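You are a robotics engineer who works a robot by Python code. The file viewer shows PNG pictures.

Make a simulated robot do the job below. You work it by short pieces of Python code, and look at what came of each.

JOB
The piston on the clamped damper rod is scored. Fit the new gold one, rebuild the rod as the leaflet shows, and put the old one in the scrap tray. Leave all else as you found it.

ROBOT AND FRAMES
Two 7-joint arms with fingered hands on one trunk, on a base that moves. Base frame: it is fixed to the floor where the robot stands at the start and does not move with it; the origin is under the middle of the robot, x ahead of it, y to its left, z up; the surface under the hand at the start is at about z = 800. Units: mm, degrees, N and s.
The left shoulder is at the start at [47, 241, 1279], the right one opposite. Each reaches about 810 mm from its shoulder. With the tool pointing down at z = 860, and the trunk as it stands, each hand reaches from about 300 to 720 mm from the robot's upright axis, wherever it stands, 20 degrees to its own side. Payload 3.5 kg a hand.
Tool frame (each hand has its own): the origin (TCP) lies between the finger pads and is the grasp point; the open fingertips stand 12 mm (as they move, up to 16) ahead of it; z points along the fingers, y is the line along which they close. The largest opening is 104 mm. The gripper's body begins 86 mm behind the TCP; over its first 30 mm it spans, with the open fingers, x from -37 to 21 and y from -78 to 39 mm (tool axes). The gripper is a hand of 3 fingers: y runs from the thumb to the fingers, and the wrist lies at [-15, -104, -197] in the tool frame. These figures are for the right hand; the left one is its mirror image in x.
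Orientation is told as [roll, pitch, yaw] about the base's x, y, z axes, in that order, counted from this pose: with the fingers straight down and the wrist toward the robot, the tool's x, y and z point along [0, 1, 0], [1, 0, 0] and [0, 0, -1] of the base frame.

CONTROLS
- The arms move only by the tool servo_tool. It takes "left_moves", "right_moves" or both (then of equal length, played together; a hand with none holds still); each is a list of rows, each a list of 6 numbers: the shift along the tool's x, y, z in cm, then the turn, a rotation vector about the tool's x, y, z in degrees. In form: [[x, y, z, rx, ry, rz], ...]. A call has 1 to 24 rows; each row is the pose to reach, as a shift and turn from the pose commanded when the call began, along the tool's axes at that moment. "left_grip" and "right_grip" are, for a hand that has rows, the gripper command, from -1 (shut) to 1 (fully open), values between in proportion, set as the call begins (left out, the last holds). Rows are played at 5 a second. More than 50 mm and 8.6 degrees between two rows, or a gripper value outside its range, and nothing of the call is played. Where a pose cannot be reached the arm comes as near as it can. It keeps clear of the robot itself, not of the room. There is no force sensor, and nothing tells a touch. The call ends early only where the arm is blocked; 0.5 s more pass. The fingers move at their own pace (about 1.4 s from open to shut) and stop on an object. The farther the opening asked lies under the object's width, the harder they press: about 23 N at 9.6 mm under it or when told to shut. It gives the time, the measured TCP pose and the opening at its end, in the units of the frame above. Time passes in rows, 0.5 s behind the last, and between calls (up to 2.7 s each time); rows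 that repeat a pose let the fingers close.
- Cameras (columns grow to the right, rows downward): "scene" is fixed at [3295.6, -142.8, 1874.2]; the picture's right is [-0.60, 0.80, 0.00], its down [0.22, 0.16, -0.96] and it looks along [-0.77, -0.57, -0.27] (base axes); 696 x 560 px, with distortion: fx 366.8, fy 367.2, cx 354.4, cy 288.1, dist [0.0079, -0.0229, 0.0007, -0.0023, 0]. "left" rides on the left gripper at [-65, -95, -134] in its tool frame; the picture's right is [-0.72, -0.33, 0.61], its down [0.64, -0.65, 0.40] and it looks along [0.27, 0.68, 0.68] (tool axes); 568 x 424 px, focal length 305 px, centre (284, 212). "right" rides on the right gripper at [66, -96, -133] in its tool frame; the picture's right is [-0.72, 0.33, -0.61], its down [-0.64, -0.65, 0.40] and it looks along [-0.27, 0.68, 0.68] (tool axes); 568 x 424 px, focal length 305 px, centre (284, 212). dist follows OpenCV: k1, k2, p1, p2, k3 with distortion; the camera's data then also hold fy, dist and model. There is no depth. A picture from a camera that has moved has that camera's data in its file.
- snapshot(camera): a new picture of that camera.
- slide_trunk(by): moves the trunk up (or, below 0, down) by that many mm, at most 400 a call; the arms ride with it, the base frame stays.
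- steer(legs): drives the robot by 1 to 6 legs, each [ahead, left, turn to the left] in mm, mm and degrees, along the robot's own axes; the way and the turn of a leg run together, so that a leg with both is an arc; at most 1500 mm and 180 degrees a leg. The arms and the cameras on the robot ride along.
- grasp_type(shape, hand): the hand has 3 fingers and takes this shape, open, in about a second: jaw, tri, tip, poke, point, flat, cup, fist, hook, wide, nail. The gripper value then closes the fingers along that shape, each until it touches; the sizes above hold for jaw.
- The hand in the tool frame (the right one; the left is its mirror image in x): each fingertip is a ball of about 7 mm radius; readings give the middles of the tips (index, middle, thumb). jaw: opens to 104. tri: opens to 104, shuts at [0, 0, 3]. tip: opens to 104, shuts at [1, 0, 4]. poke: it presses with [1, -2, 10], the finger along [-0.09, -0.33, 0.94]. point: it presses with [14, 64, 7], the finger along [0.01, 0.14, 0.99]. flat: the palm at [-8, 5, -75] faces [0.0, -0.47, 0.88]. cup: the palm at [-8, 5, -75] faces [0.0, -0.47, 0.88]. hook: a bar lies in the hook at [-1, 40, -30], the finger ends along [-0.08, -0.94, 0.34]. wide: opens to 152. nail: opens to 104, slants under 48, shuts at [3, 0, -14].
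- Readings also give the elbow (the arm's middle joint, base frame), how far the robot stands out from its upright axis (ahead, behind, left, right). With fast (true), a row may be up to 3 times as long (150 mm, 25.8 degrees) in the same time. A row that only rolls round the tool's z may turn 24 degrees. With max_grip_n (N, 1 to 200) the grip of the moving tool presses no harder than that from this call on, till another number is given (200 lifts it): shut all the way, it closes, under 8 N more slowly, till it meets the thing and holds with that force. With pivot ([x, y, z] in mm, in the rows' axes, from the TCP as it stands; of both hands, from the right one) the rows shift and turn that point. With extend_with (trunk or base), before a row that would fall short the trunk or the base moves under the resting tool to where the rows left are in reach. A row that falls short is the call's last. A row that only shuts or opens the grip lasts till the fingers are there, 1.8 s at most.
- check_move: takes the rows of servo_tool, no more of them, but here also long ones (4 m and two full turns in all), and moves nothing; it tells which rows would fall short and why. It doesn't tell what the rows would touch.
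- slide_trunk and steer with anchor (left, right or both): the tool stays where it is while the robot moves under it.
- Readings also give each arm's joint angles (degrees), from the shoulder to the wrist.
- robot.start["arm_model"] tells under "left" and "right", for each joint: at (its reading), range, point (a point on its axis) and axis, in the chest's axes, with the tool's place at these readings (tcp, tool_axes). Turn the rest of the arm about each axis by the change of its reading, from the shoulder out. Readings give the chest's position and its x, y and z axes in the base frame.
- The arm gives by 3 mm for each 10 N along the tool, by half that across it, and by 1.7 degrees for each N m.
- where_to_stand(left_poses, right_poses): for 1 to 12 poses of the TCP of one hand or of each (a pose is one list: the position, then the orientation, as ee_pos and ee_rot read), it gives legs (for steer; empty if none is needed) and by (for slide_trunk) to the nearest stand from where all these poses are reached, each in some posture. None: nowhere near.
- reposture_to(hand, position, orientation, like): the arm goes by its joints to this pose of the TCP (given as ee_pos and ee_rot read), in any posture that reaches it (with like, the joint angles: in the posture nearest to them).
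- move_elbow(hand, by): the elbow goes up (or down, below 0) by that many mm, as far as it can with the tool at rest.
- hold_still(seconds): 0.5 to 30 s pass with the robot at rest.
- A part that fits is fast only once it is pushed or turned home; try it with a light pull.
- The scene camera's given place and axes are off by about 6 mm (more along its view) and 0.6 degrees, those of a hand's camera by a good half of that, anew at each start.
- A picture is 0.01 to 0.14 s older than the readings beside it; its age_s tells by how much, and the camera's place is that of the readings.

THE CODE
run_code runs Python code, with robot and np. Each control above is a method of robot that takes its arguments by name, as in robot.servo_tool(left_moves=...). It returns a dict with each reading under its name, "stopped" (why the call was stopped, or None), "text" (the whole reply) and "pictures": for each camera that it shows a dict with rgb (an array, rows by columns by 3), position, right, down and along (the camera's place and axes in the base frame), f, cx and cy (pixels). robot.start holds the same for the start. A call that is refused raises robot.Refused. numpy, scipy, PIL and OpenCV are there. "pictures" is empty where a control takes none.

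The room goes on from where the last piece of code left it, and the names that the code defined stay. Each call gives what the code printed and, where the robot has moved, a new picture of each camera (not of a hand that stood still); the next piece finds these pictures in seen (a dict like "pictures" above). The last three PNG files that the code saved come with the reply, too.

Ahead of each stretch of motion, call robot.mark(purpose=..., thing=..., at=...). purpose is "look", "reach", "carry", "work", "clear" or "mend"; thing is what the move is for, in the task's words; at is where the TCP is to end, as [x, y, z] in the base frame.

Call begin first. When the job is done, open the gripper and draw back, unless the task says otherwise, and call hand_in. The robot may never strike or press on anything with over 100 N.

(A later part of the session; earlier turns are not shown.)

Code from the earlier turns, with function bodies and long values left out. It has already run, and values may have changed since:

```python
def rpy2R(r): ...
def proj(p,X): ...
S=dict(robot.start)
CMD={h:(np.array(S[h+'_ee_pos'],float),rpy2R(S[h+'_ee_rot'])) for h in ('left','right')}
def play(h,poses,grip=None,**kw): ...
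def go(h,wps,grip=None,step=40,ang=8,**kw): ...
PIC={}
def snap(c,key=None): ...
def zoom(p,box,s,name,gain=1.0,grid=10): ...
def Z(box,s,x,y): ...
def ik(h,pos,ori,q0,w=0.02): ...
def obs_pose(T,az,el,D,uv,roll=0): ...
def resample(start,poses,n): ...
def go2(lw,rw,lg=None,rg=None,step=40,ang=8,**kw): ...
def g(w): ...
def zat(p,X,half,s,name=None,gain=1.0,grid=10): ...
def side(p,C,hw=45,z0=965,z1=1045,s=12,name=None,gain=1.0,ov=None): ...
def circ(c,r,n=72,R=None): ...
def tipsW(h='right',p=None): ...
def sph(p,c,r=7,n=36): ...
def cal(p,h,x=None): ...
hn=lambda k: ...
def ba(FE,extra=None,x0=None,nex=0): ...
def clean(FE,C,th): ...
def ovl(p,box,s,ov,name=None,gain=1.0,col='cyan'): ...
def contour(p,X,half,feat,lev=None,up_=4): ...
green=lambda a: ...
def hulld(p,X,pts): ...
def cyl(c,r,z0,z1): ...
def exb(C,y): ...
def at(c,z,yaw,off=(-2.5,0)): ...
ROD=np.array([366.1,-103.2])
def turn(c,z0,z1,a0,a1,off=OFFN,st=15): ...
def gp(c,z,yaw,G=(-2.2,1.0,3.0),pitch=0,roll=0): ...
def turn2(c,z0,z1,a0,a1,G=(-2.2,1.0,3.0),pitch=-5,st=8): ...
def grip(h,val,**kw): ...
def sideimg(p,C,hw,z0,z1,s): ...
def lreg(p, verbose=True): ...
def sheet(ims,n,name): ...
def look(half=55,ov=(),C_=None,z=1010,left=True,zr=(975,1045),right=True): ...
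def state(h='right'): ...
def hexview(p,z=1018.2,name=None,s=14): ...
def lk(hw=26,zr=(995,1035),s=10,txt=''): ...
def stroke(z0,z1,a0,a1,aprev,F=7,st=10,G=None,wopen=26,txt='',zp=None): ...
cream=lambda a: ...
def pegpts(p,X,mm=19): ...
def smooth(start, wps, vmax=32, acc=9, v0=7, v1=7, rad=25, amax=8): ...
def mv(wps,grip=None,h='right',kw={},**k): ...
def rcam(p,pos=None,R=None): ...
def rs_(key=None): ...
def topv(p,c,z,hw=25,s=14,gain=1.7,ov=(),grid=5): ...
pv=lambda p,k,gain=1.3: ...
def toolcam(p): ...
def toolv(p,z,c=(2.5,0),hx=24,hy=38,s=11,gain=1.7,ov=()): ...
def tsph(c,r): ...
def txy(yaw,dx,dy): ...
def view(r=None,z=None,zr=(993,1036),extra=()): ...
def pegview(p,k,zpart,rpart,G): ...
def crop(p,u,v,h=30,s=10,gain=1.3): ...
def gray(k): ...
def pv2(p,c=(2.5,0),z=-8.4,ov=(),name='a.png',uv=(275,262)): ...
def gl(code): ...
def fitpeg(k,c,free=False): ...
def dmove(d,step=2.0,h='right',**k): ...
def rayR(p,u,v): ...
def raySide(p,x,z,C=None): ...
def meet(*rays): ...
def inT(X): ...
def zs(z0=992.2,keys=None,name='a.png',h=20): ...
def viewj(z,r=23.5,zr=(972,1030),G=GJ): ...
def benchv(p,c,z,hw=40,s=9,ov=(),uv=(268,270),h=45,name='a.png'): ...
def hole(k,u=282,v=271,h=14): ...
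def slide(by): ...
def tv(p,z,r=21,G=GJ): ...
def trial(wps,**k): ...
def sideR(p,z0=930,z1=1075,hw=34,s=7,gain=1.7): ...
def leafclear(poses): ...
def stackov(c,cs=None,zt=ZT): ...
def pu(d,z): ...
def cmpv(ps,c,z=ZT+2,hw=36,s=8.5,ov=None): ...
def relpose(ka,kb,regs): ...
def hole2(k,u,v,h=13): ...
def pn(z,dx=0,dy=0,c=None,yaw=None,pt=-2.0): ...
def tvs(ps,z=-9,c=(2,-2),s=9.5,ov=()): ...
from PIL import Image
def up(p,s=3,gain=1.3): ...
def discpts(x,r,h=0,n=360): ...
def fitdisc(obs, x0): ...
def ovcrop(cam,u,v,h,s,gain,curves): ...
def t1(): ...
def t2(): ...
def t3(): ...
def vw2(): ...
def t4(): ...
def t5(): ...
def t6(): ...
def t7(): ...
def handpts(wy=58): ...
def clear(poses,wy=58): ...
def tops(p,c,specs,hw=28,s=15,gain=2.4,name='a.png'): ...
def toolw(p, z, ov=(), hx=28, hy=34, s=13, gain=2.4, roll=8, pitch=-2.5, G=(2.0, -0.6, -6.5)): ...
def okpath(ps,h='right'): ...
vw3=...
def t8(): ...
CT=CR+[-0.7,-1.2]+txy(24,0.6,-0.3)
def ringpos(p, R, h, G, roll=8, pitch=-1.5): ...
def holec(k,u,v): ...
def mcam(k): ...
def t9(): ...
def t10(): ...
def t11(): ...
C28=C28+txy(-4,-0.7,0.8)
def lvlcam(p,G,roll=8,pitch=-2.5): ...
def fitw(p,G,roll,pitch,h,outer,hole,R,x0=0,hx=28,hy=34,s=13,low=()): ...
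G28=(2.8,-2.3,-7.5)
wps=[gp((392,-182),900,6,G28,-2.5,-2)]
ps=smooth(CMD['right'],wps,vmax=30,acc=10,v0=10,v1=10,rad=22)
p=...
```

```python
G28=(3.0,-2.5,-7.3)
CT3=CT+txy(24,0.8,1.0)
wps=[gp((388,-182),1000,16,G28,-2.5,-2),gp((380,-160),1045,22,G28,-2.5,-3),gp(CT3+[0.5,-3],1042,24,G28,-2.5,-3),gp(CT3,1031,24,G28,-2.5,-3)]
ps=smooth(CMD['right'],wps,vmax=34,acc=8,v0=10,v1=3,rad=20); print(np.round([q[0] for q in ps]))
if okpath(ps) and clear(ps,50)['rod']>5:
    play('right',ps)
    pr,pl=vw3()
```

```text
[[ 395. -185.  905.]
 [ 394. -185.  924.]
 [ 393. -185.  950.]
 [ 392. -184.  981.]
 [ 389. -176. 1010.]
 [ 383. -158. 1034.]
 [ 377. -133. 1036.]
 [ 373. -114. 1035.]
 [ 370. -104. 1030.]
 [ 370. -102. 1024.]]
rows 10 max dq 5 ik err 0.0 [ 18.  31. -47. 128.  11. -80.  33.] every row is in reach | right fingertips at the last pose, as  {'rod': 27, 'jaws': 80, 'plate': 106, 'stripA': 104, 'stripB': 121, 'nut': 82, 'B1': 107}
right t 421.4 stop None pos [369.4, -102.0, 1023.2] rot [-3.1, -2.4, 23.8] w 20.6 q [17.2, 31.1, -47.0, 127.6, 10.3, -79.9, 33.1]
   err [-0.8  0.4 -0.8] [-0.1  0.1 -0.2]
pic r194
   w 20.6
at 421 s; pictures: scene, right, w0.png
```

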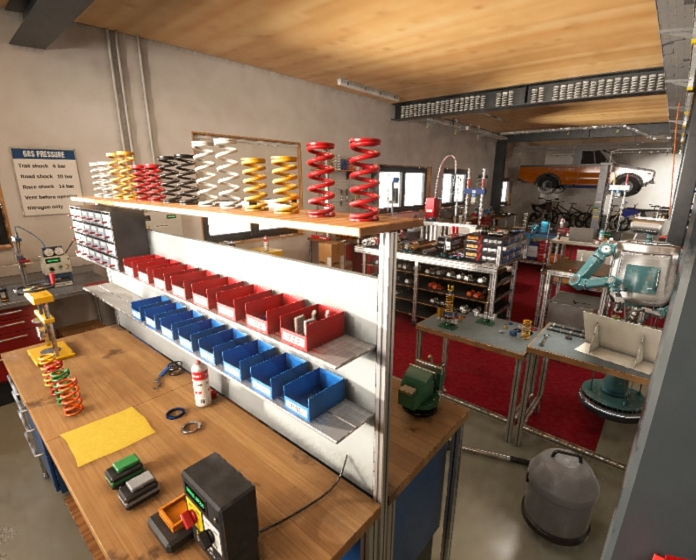

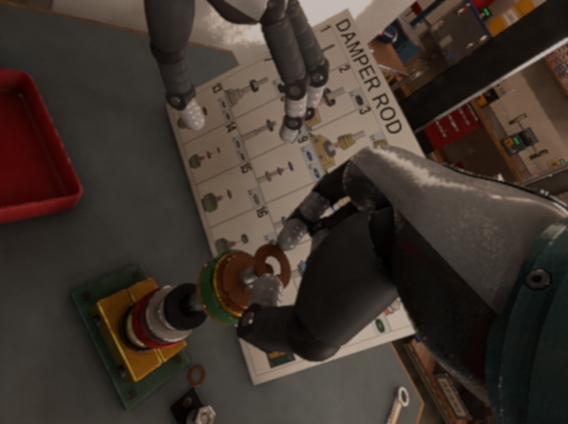

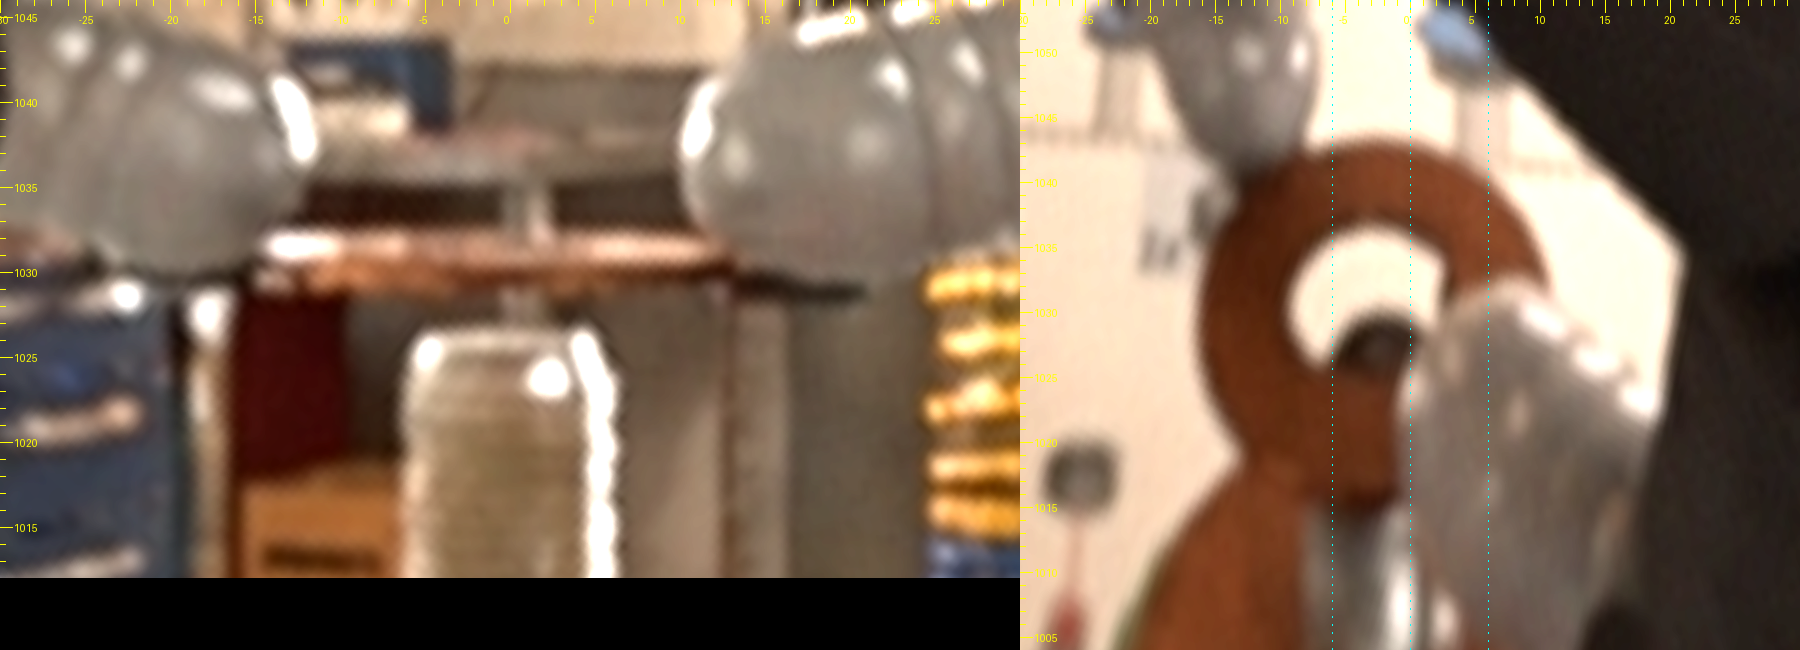

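```python
CT3=CT3+txy(24,-0.5,-0.7)
go('right',[(*gp(CT3,1026.8,24,G28,-2.5,-3),1.5,6)])
pr,pl=vw3(zr=(1008,1042))
```

```text
right t 422.3 stop None pos [367.6, -104.3, 1020.1] rot [-3.0, -2.7, 23.9] w 20.6 q [16.6, 31.4, -47.1, 127.3, 9.9, -79.0, 33.1]
   err [-2.2 -1.2  0.3] [ 0.1 -0.2 -0.1]
pic r195
   w 20.6
at 422 s; pictures: scene, right, w1.png
```

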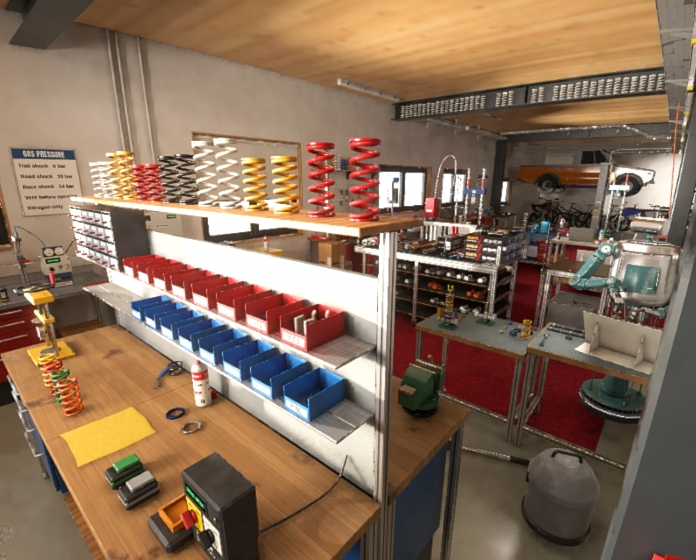

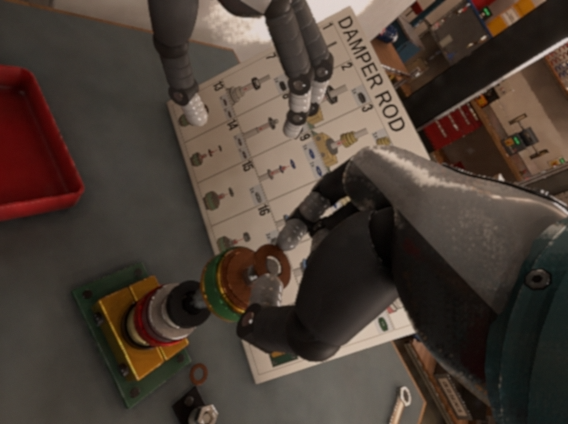

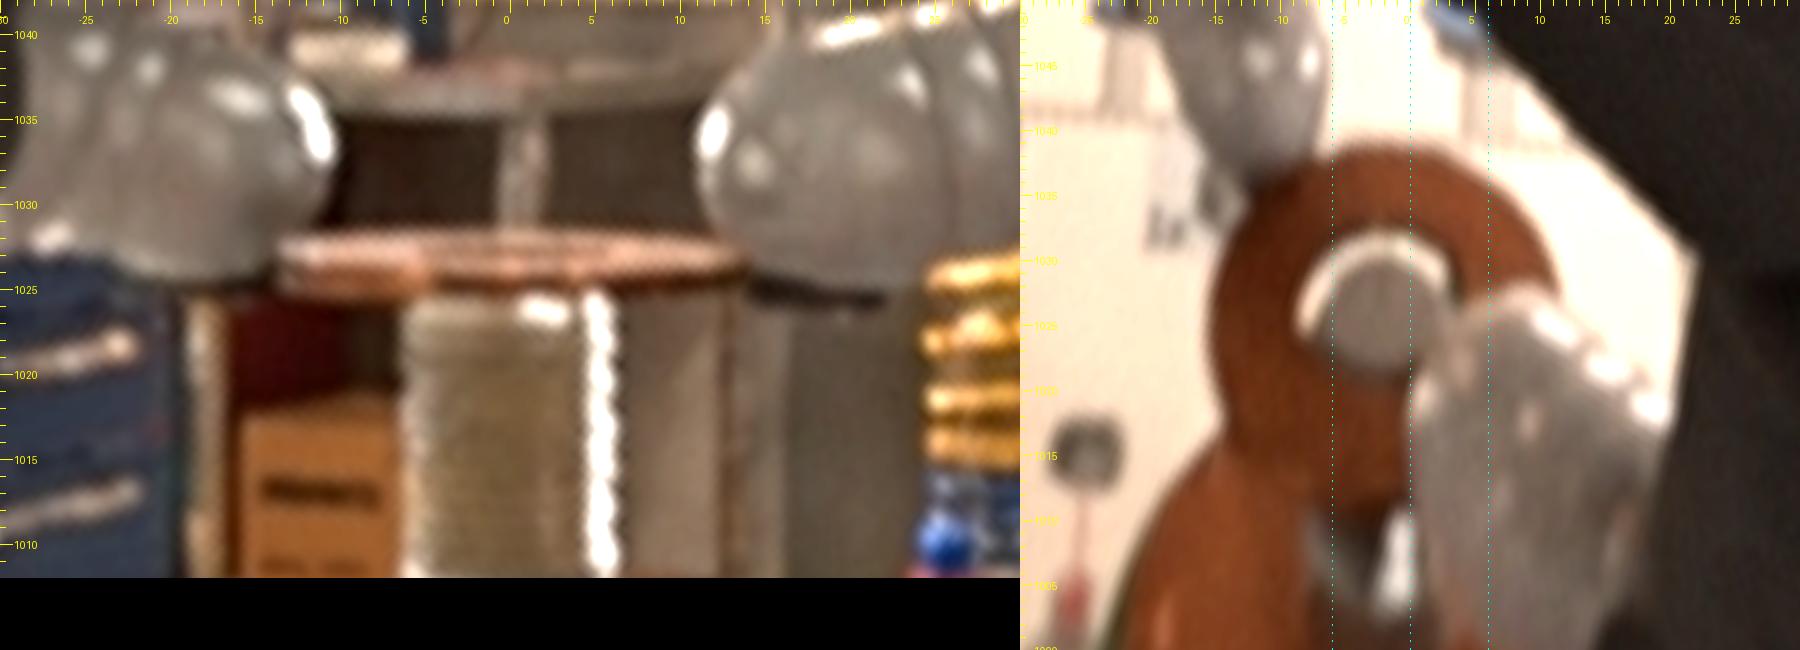

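```python
go('right',[(*gp(CT3,1022.5,24,G28,-2.5,-3),1.5,6),(*gp(CT3,1018,24,G28,-2.5,-3),2.3,6)])
pr,pl=vw3(zr=(1000,1034))
```

```text
right t 423.5 stop None pos [369.1, -103.6, 1009.6] rot [-3.0, -2.6, 24.0] w 20.6 q [15.8, 31.6, -47.4, 126.1, 9.2, -77.1, 33.1]
   err [-0.7 -0.5 -1.4] [ 0.  -0.1  0. ]
pic r196
   w 20.6
at 424 s; pictures: scene, right, w2.png
```

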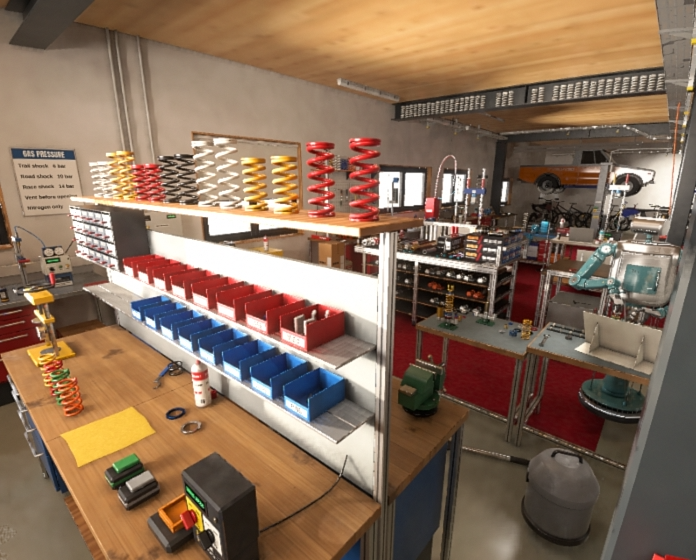

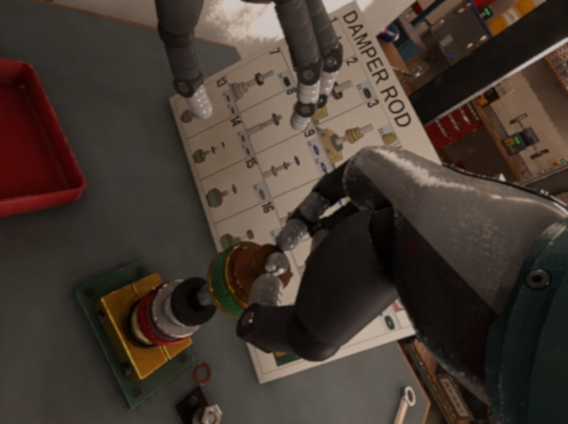

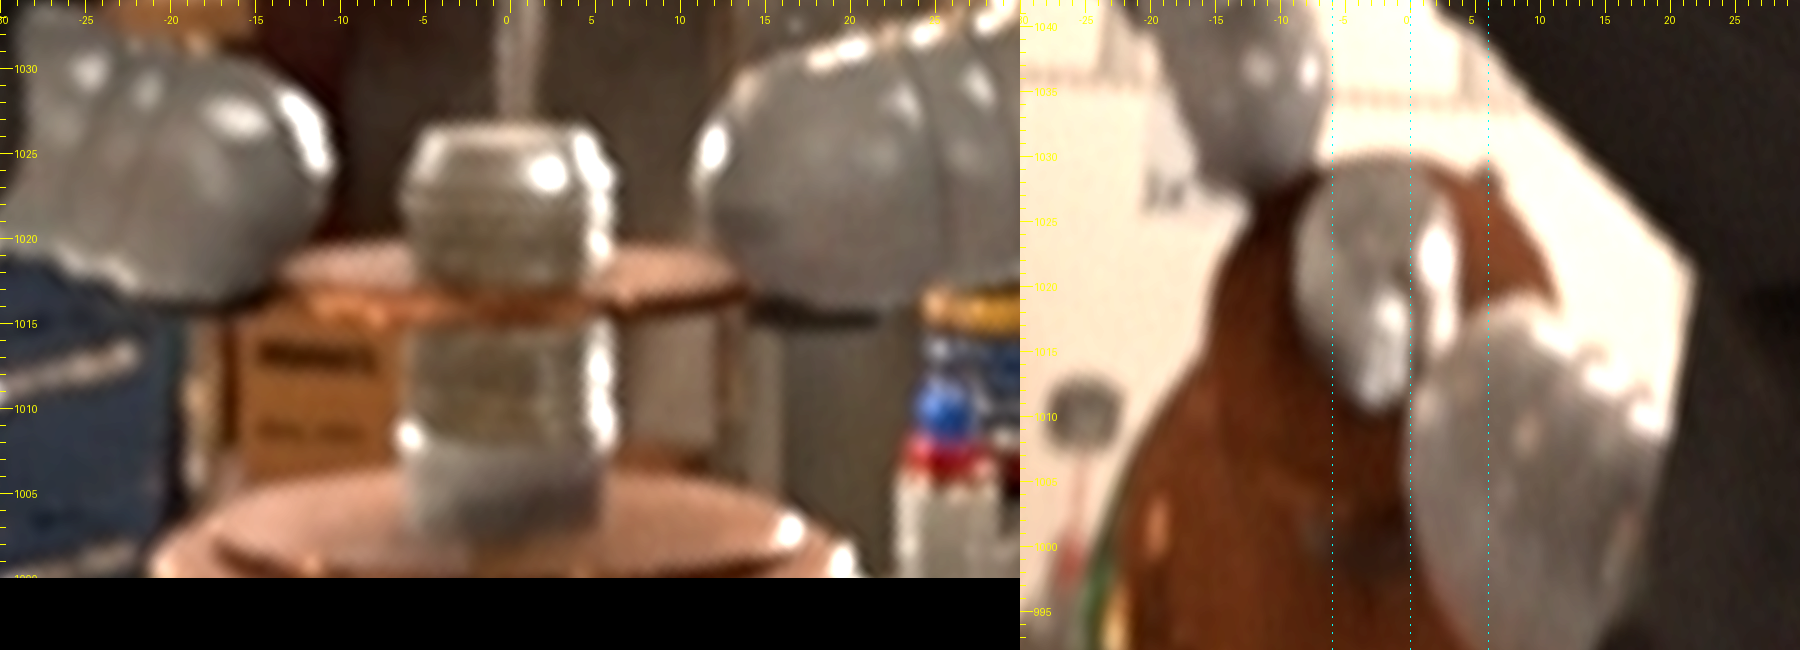

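```python
robot.mark(purpose='clear',thing='copper shim 28',at=[369,-103,1011])
grip('right',g(28),max_grip_n=6)
pr,pl=vw3(zr=(995,1029))
sheet([topv(mcam('r193'),(392,-185),802,36,12,2.2),topv(mcam('r193'),(392,-185),806.5,36,12,2.2)],2,'a.png')
```

```text
right t 424.7 stop None pos [367.7, -105.0, 1009.6] rot [-3.0, -2.5, 23.9] w 27.2 q [15.8, 31.6, -47.3, 126.1, 9.2, -77.1, 33.1]
   tips [[1.9, 21.8, -12.7], [-8.5, -3.0, -49.3], [1.9, -21.7, -14.8]] [[386.1, -94.1, 1023.1], [365.4, -112.5, 1059.1], [346.2, -111.6, 1023.3]]
pic r197
   w 27.2
at 425 s; pictures: scene, right, w0.png, a.png
```

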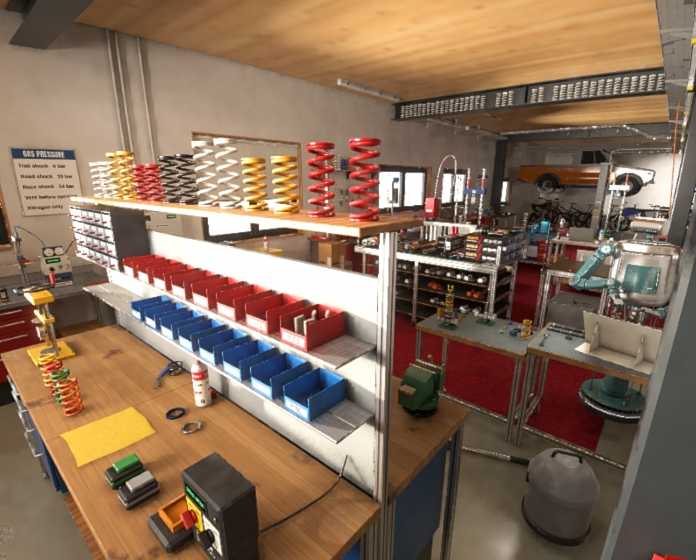

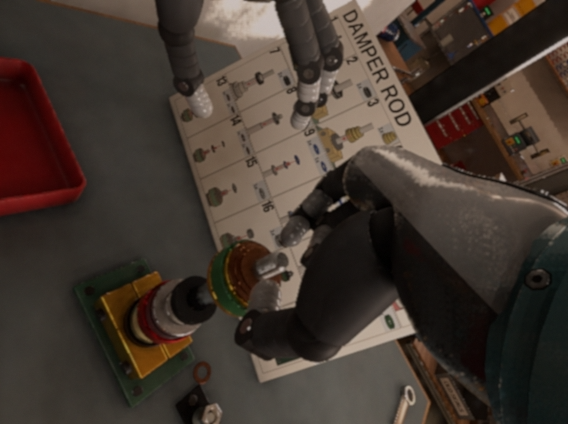

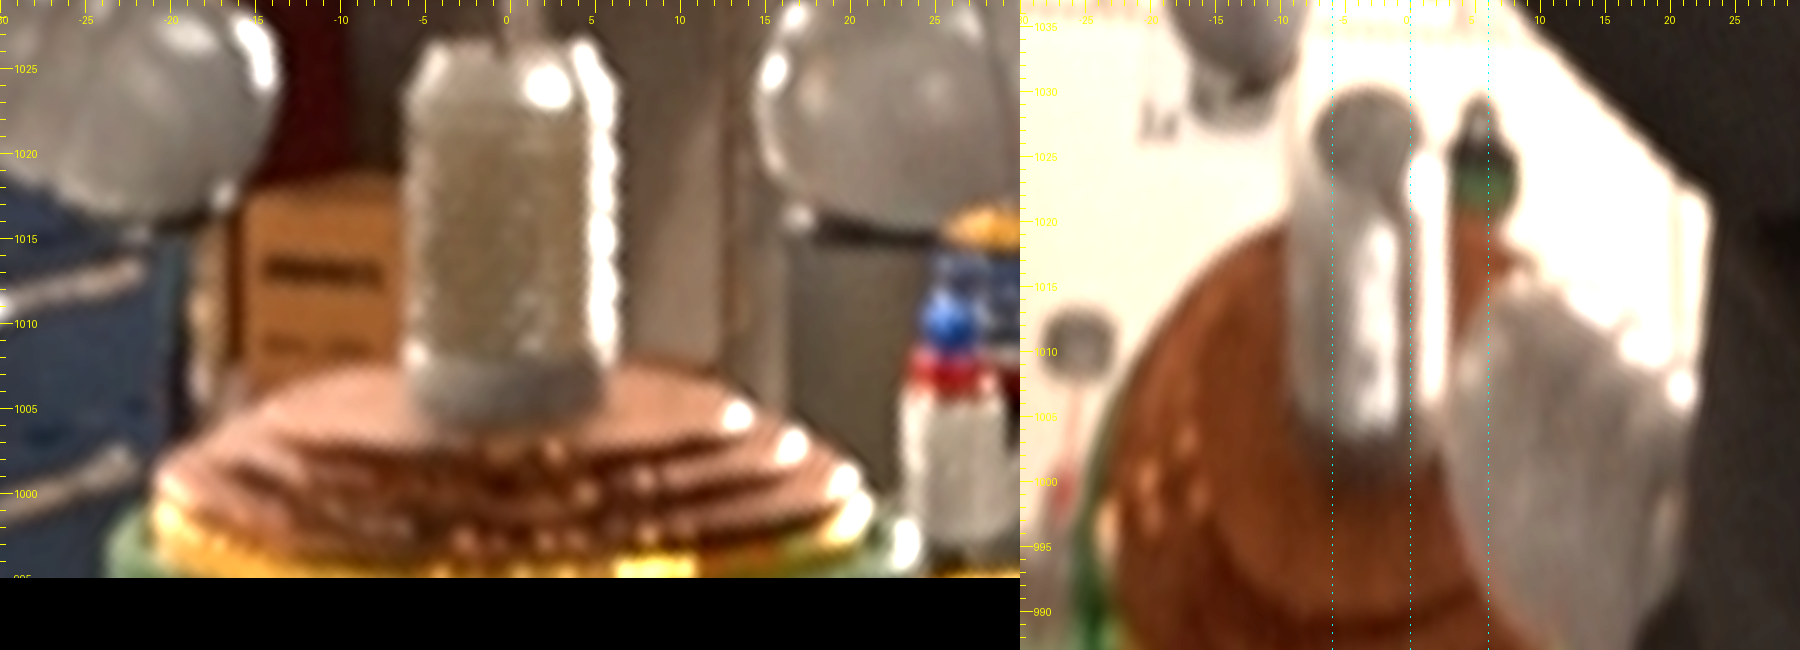

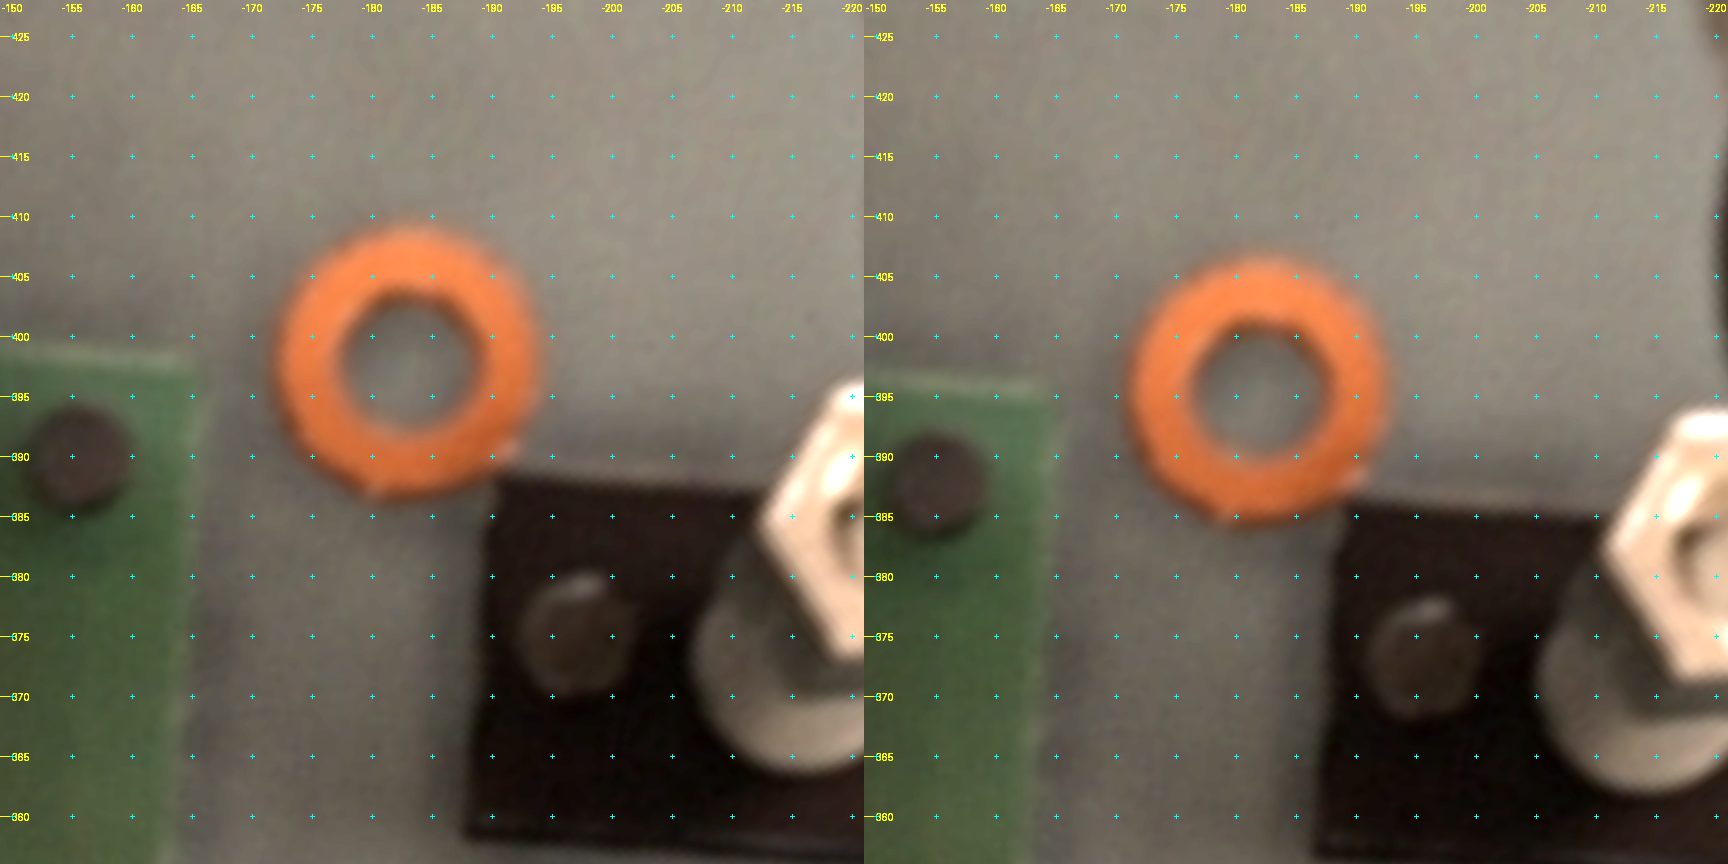

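```python
C22=np.array([398.6,-180.8]); G22=(2.0,-1.6,-6.4)
robot.mark(purpose='mend',thing='copper shim 22 that fell by the vise',at=[400,-182,802])
wps=[gp(CT3,1046,24,G28,-2.5,-3),gp((380,-172),1040,10,G22,-2,2),gp((395,-188),950,-6,G22,-1.4,4),gp(C22+[0,-2],850,-16,G22,-1.4,4),gp(C22,811,-16,G22,-1.4,4)]
ps=smooth(CMD['right'],wps,vmax=36,acc=9,v0=8,v1=4,rad=22); print(np.round([q[0] for q in ps]),leafclear(ps))
if okpath(ps) and clear(ps[2:],48)['rod']>3:
    play('right',ps)
    p=rs_(); sheet([toolw(p,-9.0,[((0,0),11),((0,0),6.15)],G=G22,pitch=-1.4,roll=4),topv(p,(392,-180),802,34,13,2.2)],2,'a.png')
```

```text
[[ 370. -103. 1023.]
 [ 371. -112. 1038.]
 [ 376. -138. 1036.]
 [ 382. -170. 1027.]
 [ 388. -180.  995.]
 [ 394. -187.  960.]
 [ 397. -189.  925.]
 [ 398. -187.  890.]
 [ 399. -185.  856.]
 [ 400. -184.  830.]
 [ 400. -183.  813.]
 [ 400. -183.  805.]] {'cam': 204, 'wrist': 233, 'kn': 18, 'body': 65}
rows 12 max dq 8 ik err 0.0 [  4.  18. -37.  83. -18. -50.  67.] every row is in reach | right fingertips at the last pose, as  {'rod': -10, 'jaws': 16, 'plate': 7, 'stripA': 9, 'stripB': 51, 'nut': 16, 'B1': 50}
at 425 s; pictures: scene
```

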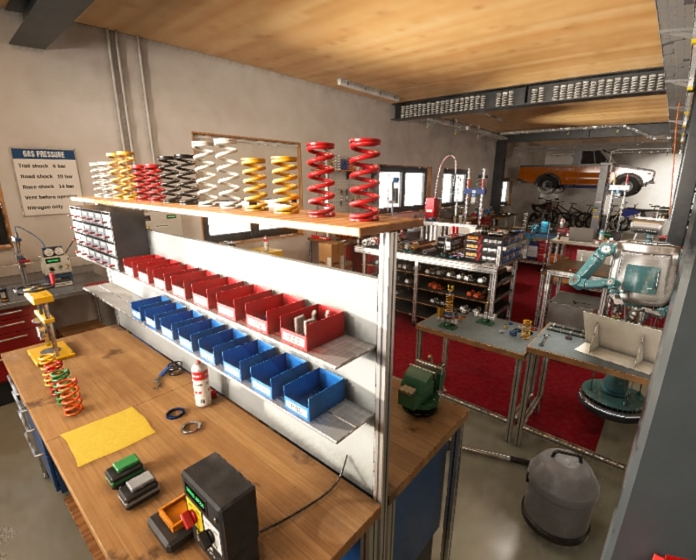

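```python
def t12():
    a=side(mcam('r161'),ROD,45,800,1000,5,None,gain=1.7); b=side(lreg(PIC['l197'],False),ROD,45,830,1030,5,None,gain=1.3)
    c=crop(PIC['r160'],60,50,h=50,s=9,gain=1.8)
    im=Image.new('RGB',(1850,1000)); im.paste(a,(0,0)); im.paste(b,(460,0)); im.paste(c,(930,0)); im.save('a.png')
t12()
```

```text
at 425 s; pictures: a.png
```

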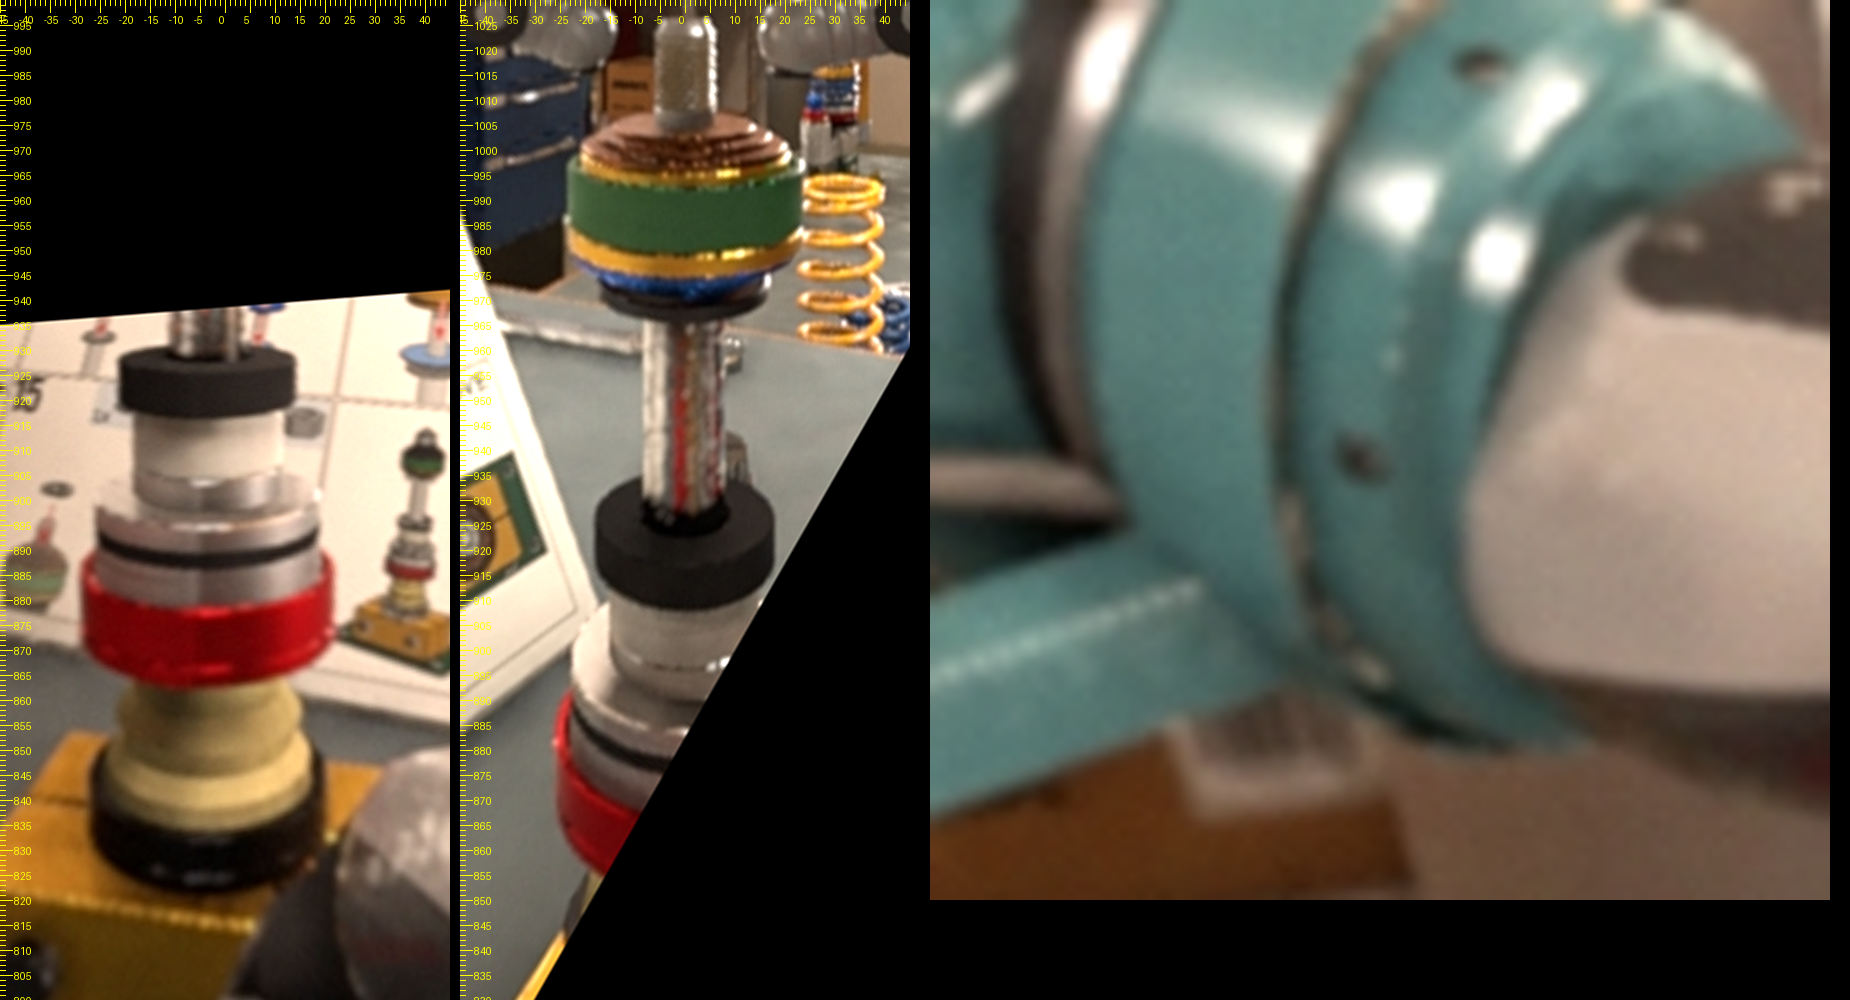

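```python
def rodclear(poses,wy=50):
    H=handpts(wy); m=999
    for p_,R_ in poses:
        X=p_+H[:,:3]@R_.T; r=np.hypot(X[:,0]-ROD[0],X[:,1]-ROD[1])
        for rr,z0,z1 in ((25,830,897),(18,897,928),(8,928,968),(24,968,1008)):
            d=np.hypot(np.maximum(r-rr,0),np.maximum(np.maximum(z0-X[:,2],X[:,2]-z1),0))-H[:,3]; m=min(m,d.min())
    return round(float(m),1)
C22=np.array([398.6,-180.3])
wps=[gp(CT3,1046,24,G28,-2.5,-3),gp((380,-172),1040,14,G22,-2,3),gp((393,-190),950,5,G22,-1.4,8),gp(C22+[-2,-6],855,0,G22,-1.4,10),gp(C22+[0,-1],822,-10,G22,-1.4,9),gp(C22,810,-12,G22,-1.4,8)]
ps=smooth(CMD['right'],wps,vmax=36,acc=9,v0=8,v1=4,rad=22); print(np.round([q[0] for q in ps]),leafclear(ps),rodclear(ps[2:]))
if okpath(ps) and rodclear(ps[2:])>4:
    play('right',ps)
    p=rs_(); sheet([toolw(p,-8.0,[((0,0),11),((0,0),6.15)],G=G22,pitch=-1.4,roll=8),topv(p,(392,-180),802,34,13,2.2)],2,'a.png')
```

```text
[[ 370. -103. 1022.]
 [ 371. -110. 1038.]
 [ 375. -134. 1037.]
 [ 381. -166. 1031.]
 [ 387. -179. 1002.]
 [ 391. -186.  970.]
 [ 395. -190.  937.]
 [ 396. -189.  904.]
 [ 398. -188.  871.]
 [ 399. -186.  840.]
 [ 400. -183.  822.]
 [ 400. -182.  811.]
 [ 400. -182.  803.]] {'cam': 208, 'wrist': 228, 'kn': 17, 'body': 65} 7.9
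rows 13 max dq 7 ik err 0.0 [  0.  16. -29.  83. -13. -42.  56.] every row is in reach | right fingertips at the last pose, as  {'rod': -1, 'jaws': 21, 'plate': 7, 'stripA': 7, 'stripB': 49, 'nut': 16, 'B1': 47}
right t 427.8 stop None pos [398.7, -184.1, 801.8] rot [8.0, -1.4, -12.0] w 27.2 q [0.1, 16.1, -28.6, 82.6, -12.5, -41.3, 55.5]
   err [-1.4 -2.4 -1.6] [-0.  0.  0.]
pic r198
at 428 s; pictures: scene, right, a.png
```

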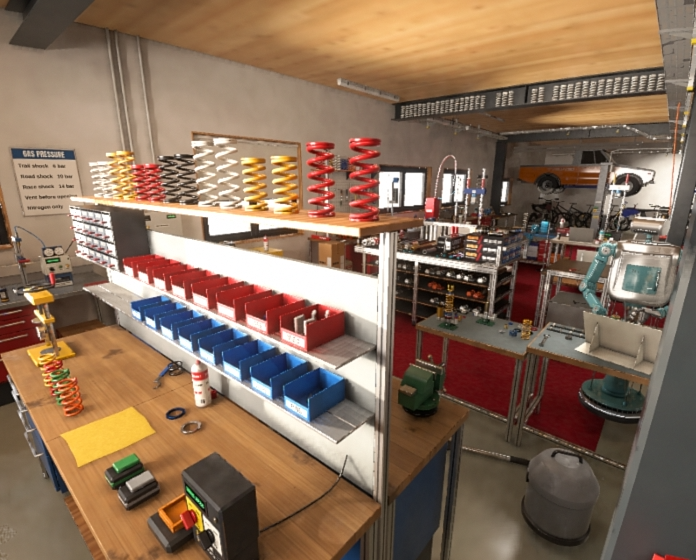

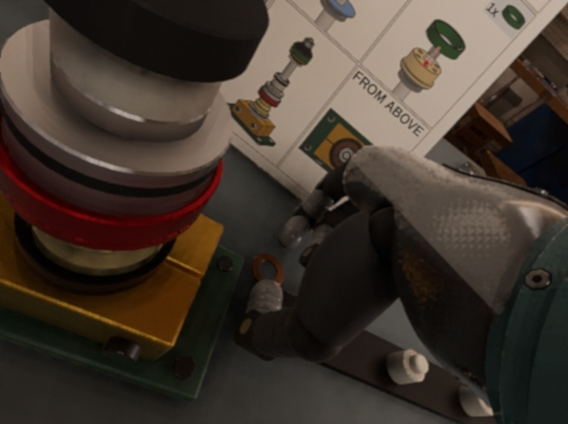

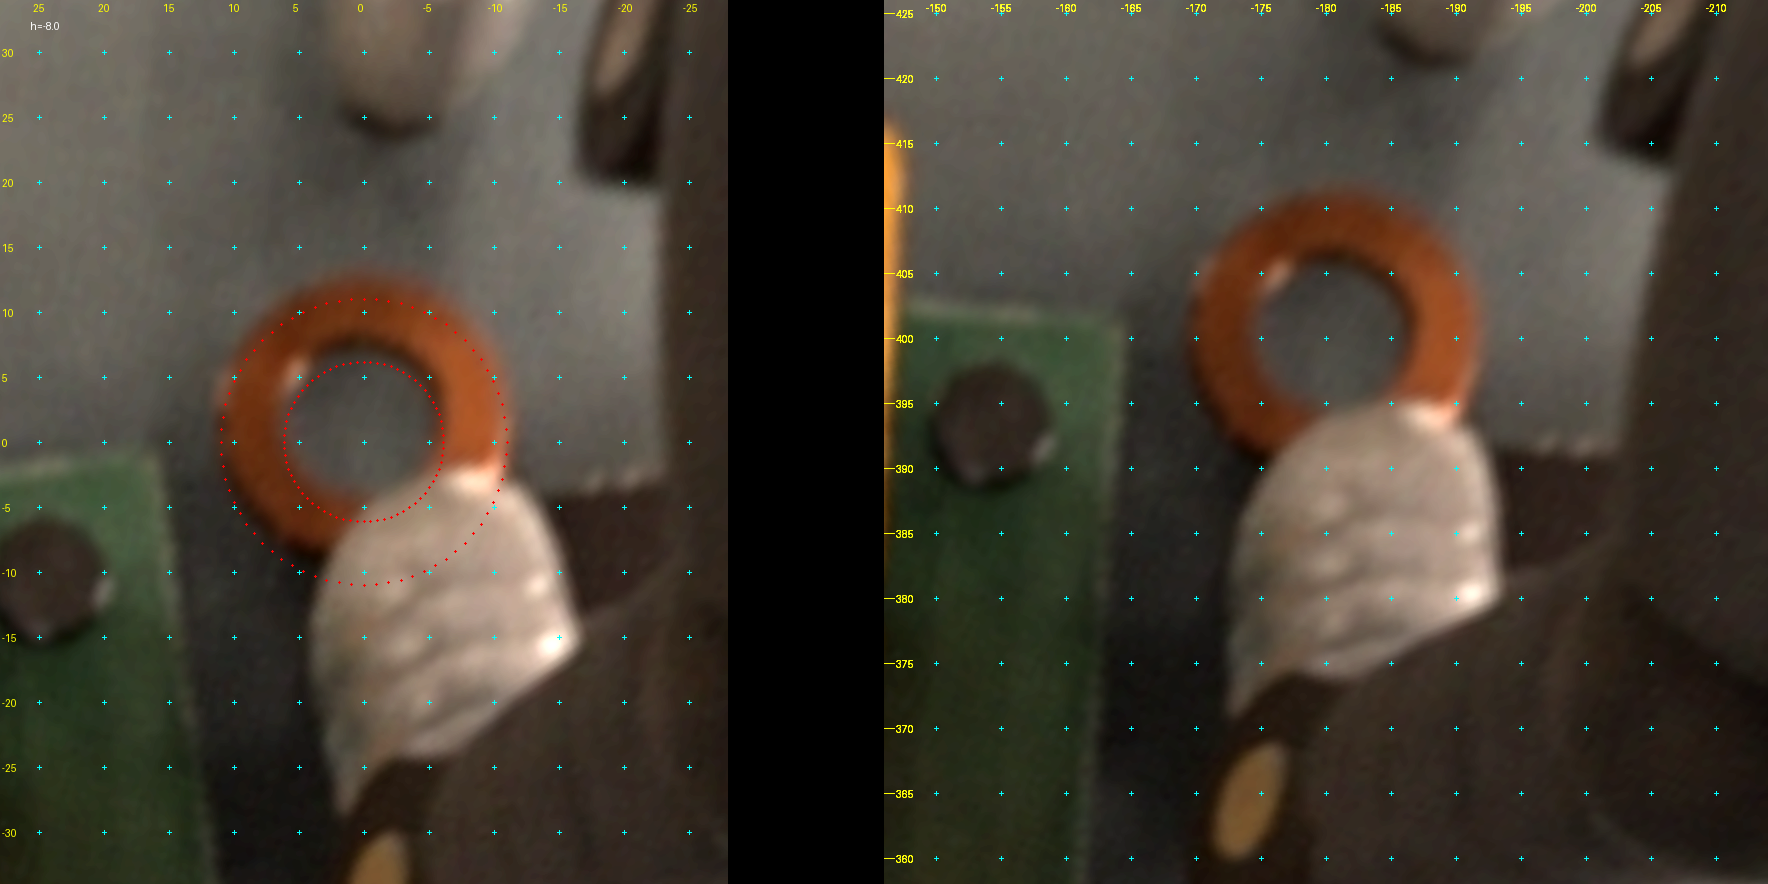

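```python
C22c=C22+txy(-12,1.2,1.0)
go('right',[(*gp(C22c,804,-12,G22,-1.4,8),3,4),(*gp(C22c,799.3,-12,G22,-1.4,8),2,4)])
p=rs_(); sheet([toolw(p,1.3,[((-1,0),11),((-1,0),6.15)],G=G22,pitch=-1.4,roll=8)],1,'a.png')
x=relpose('r198','r199',[((160,245,240,400),807),((235,440,10,140),'leaf'),((380,430,345,390),815)])
```

```text
right t 429.2 stop None pos [399.7, -182.1, 793.0] rot [8.1, -1.3, -12.0] w 27.4 q [0.7, 15.0, -28.5, 79.7, -13.4, -39.4, 55.9]
   err [-1.6 -1.3  0.3] [0.1 0.1 0. ]
pic r199
r198 r199 37 true-cmd [ 0.25  0.89  1.53 -0.01 -0.46 -0.04] 0.12
at 429 s; pictures: scene, right, a.png
```

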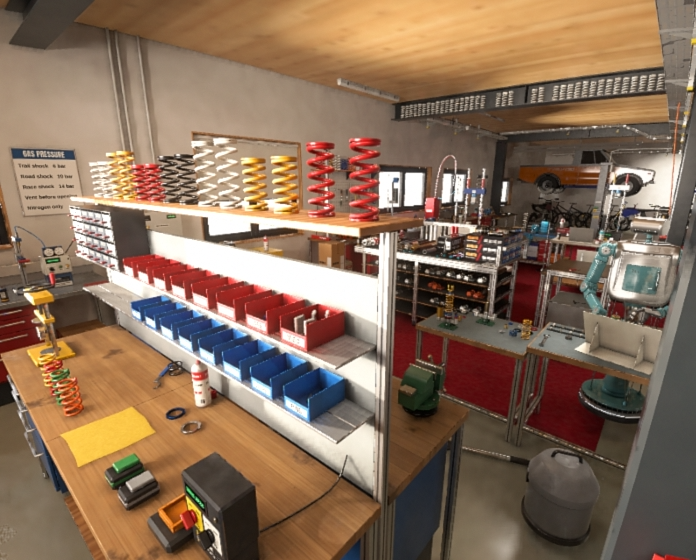

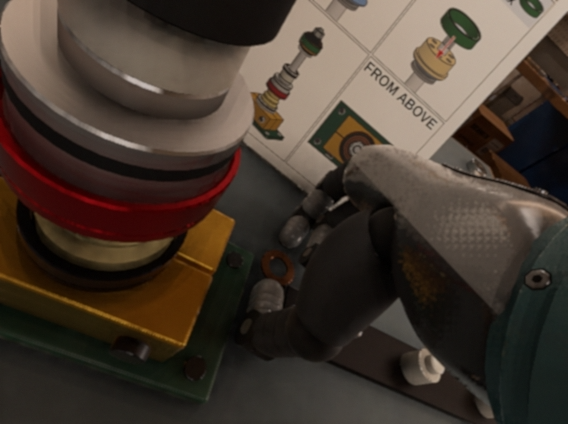

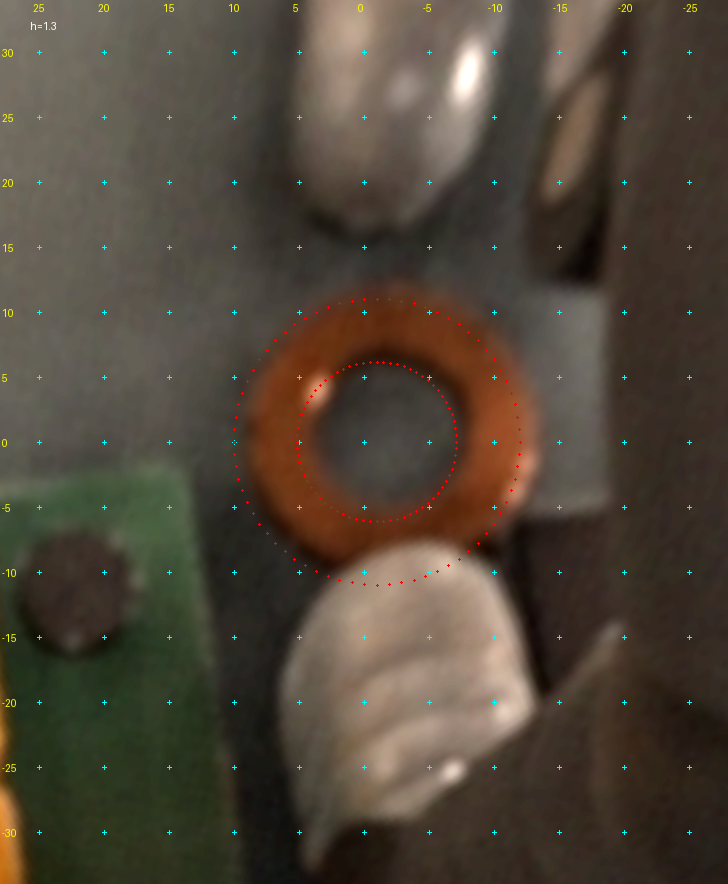

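```python
C22c=C22c+txy(-12,-1.7,0.3)
go('right',[(*gp(C22c,798.6,-12,G22,-1.4,8),1,4)])
p0=rs_()
grip('right',g(10),max_grip_n=4)
p=rs_(); sheet([toolw(q,1.3,[((-1,0),11),((-1,0),6.15)],G=G22,pitch=-1.4,roll=8) for q in (p0,p)],2,'a.png')
```

```text
right t 429.9 stop None pos [399.4, -182.4, 792.7] rot [8.2, -1.3, -12.0] w 27.4 q [0.7, 15.1, -28.5, 79.6, -13.2, -39.4, 55.8]
   err [-1.9  0.1  0.7] [0.2 0.1 0. ]
pic r200
right t 430.6 stop None pos [399.3, -182.6, 792.6] rot [8.1, -1.3, -12.0] w 18.5 q [0.7, 15.1, -28.5, 79.7, -13.2, -39.4, 55.8]
   tips [[2.4, 15.6, -12.5], [-8.8, -4.4, -47.7], [3.4, -17.9, -15.4]] [[414.4, -185.2, 805.7], [390.8, -196.6, 838.5], [381.7, -177.6, 807.9]]
pic r201
at 431 s; pictures: scene, right, a.png
```

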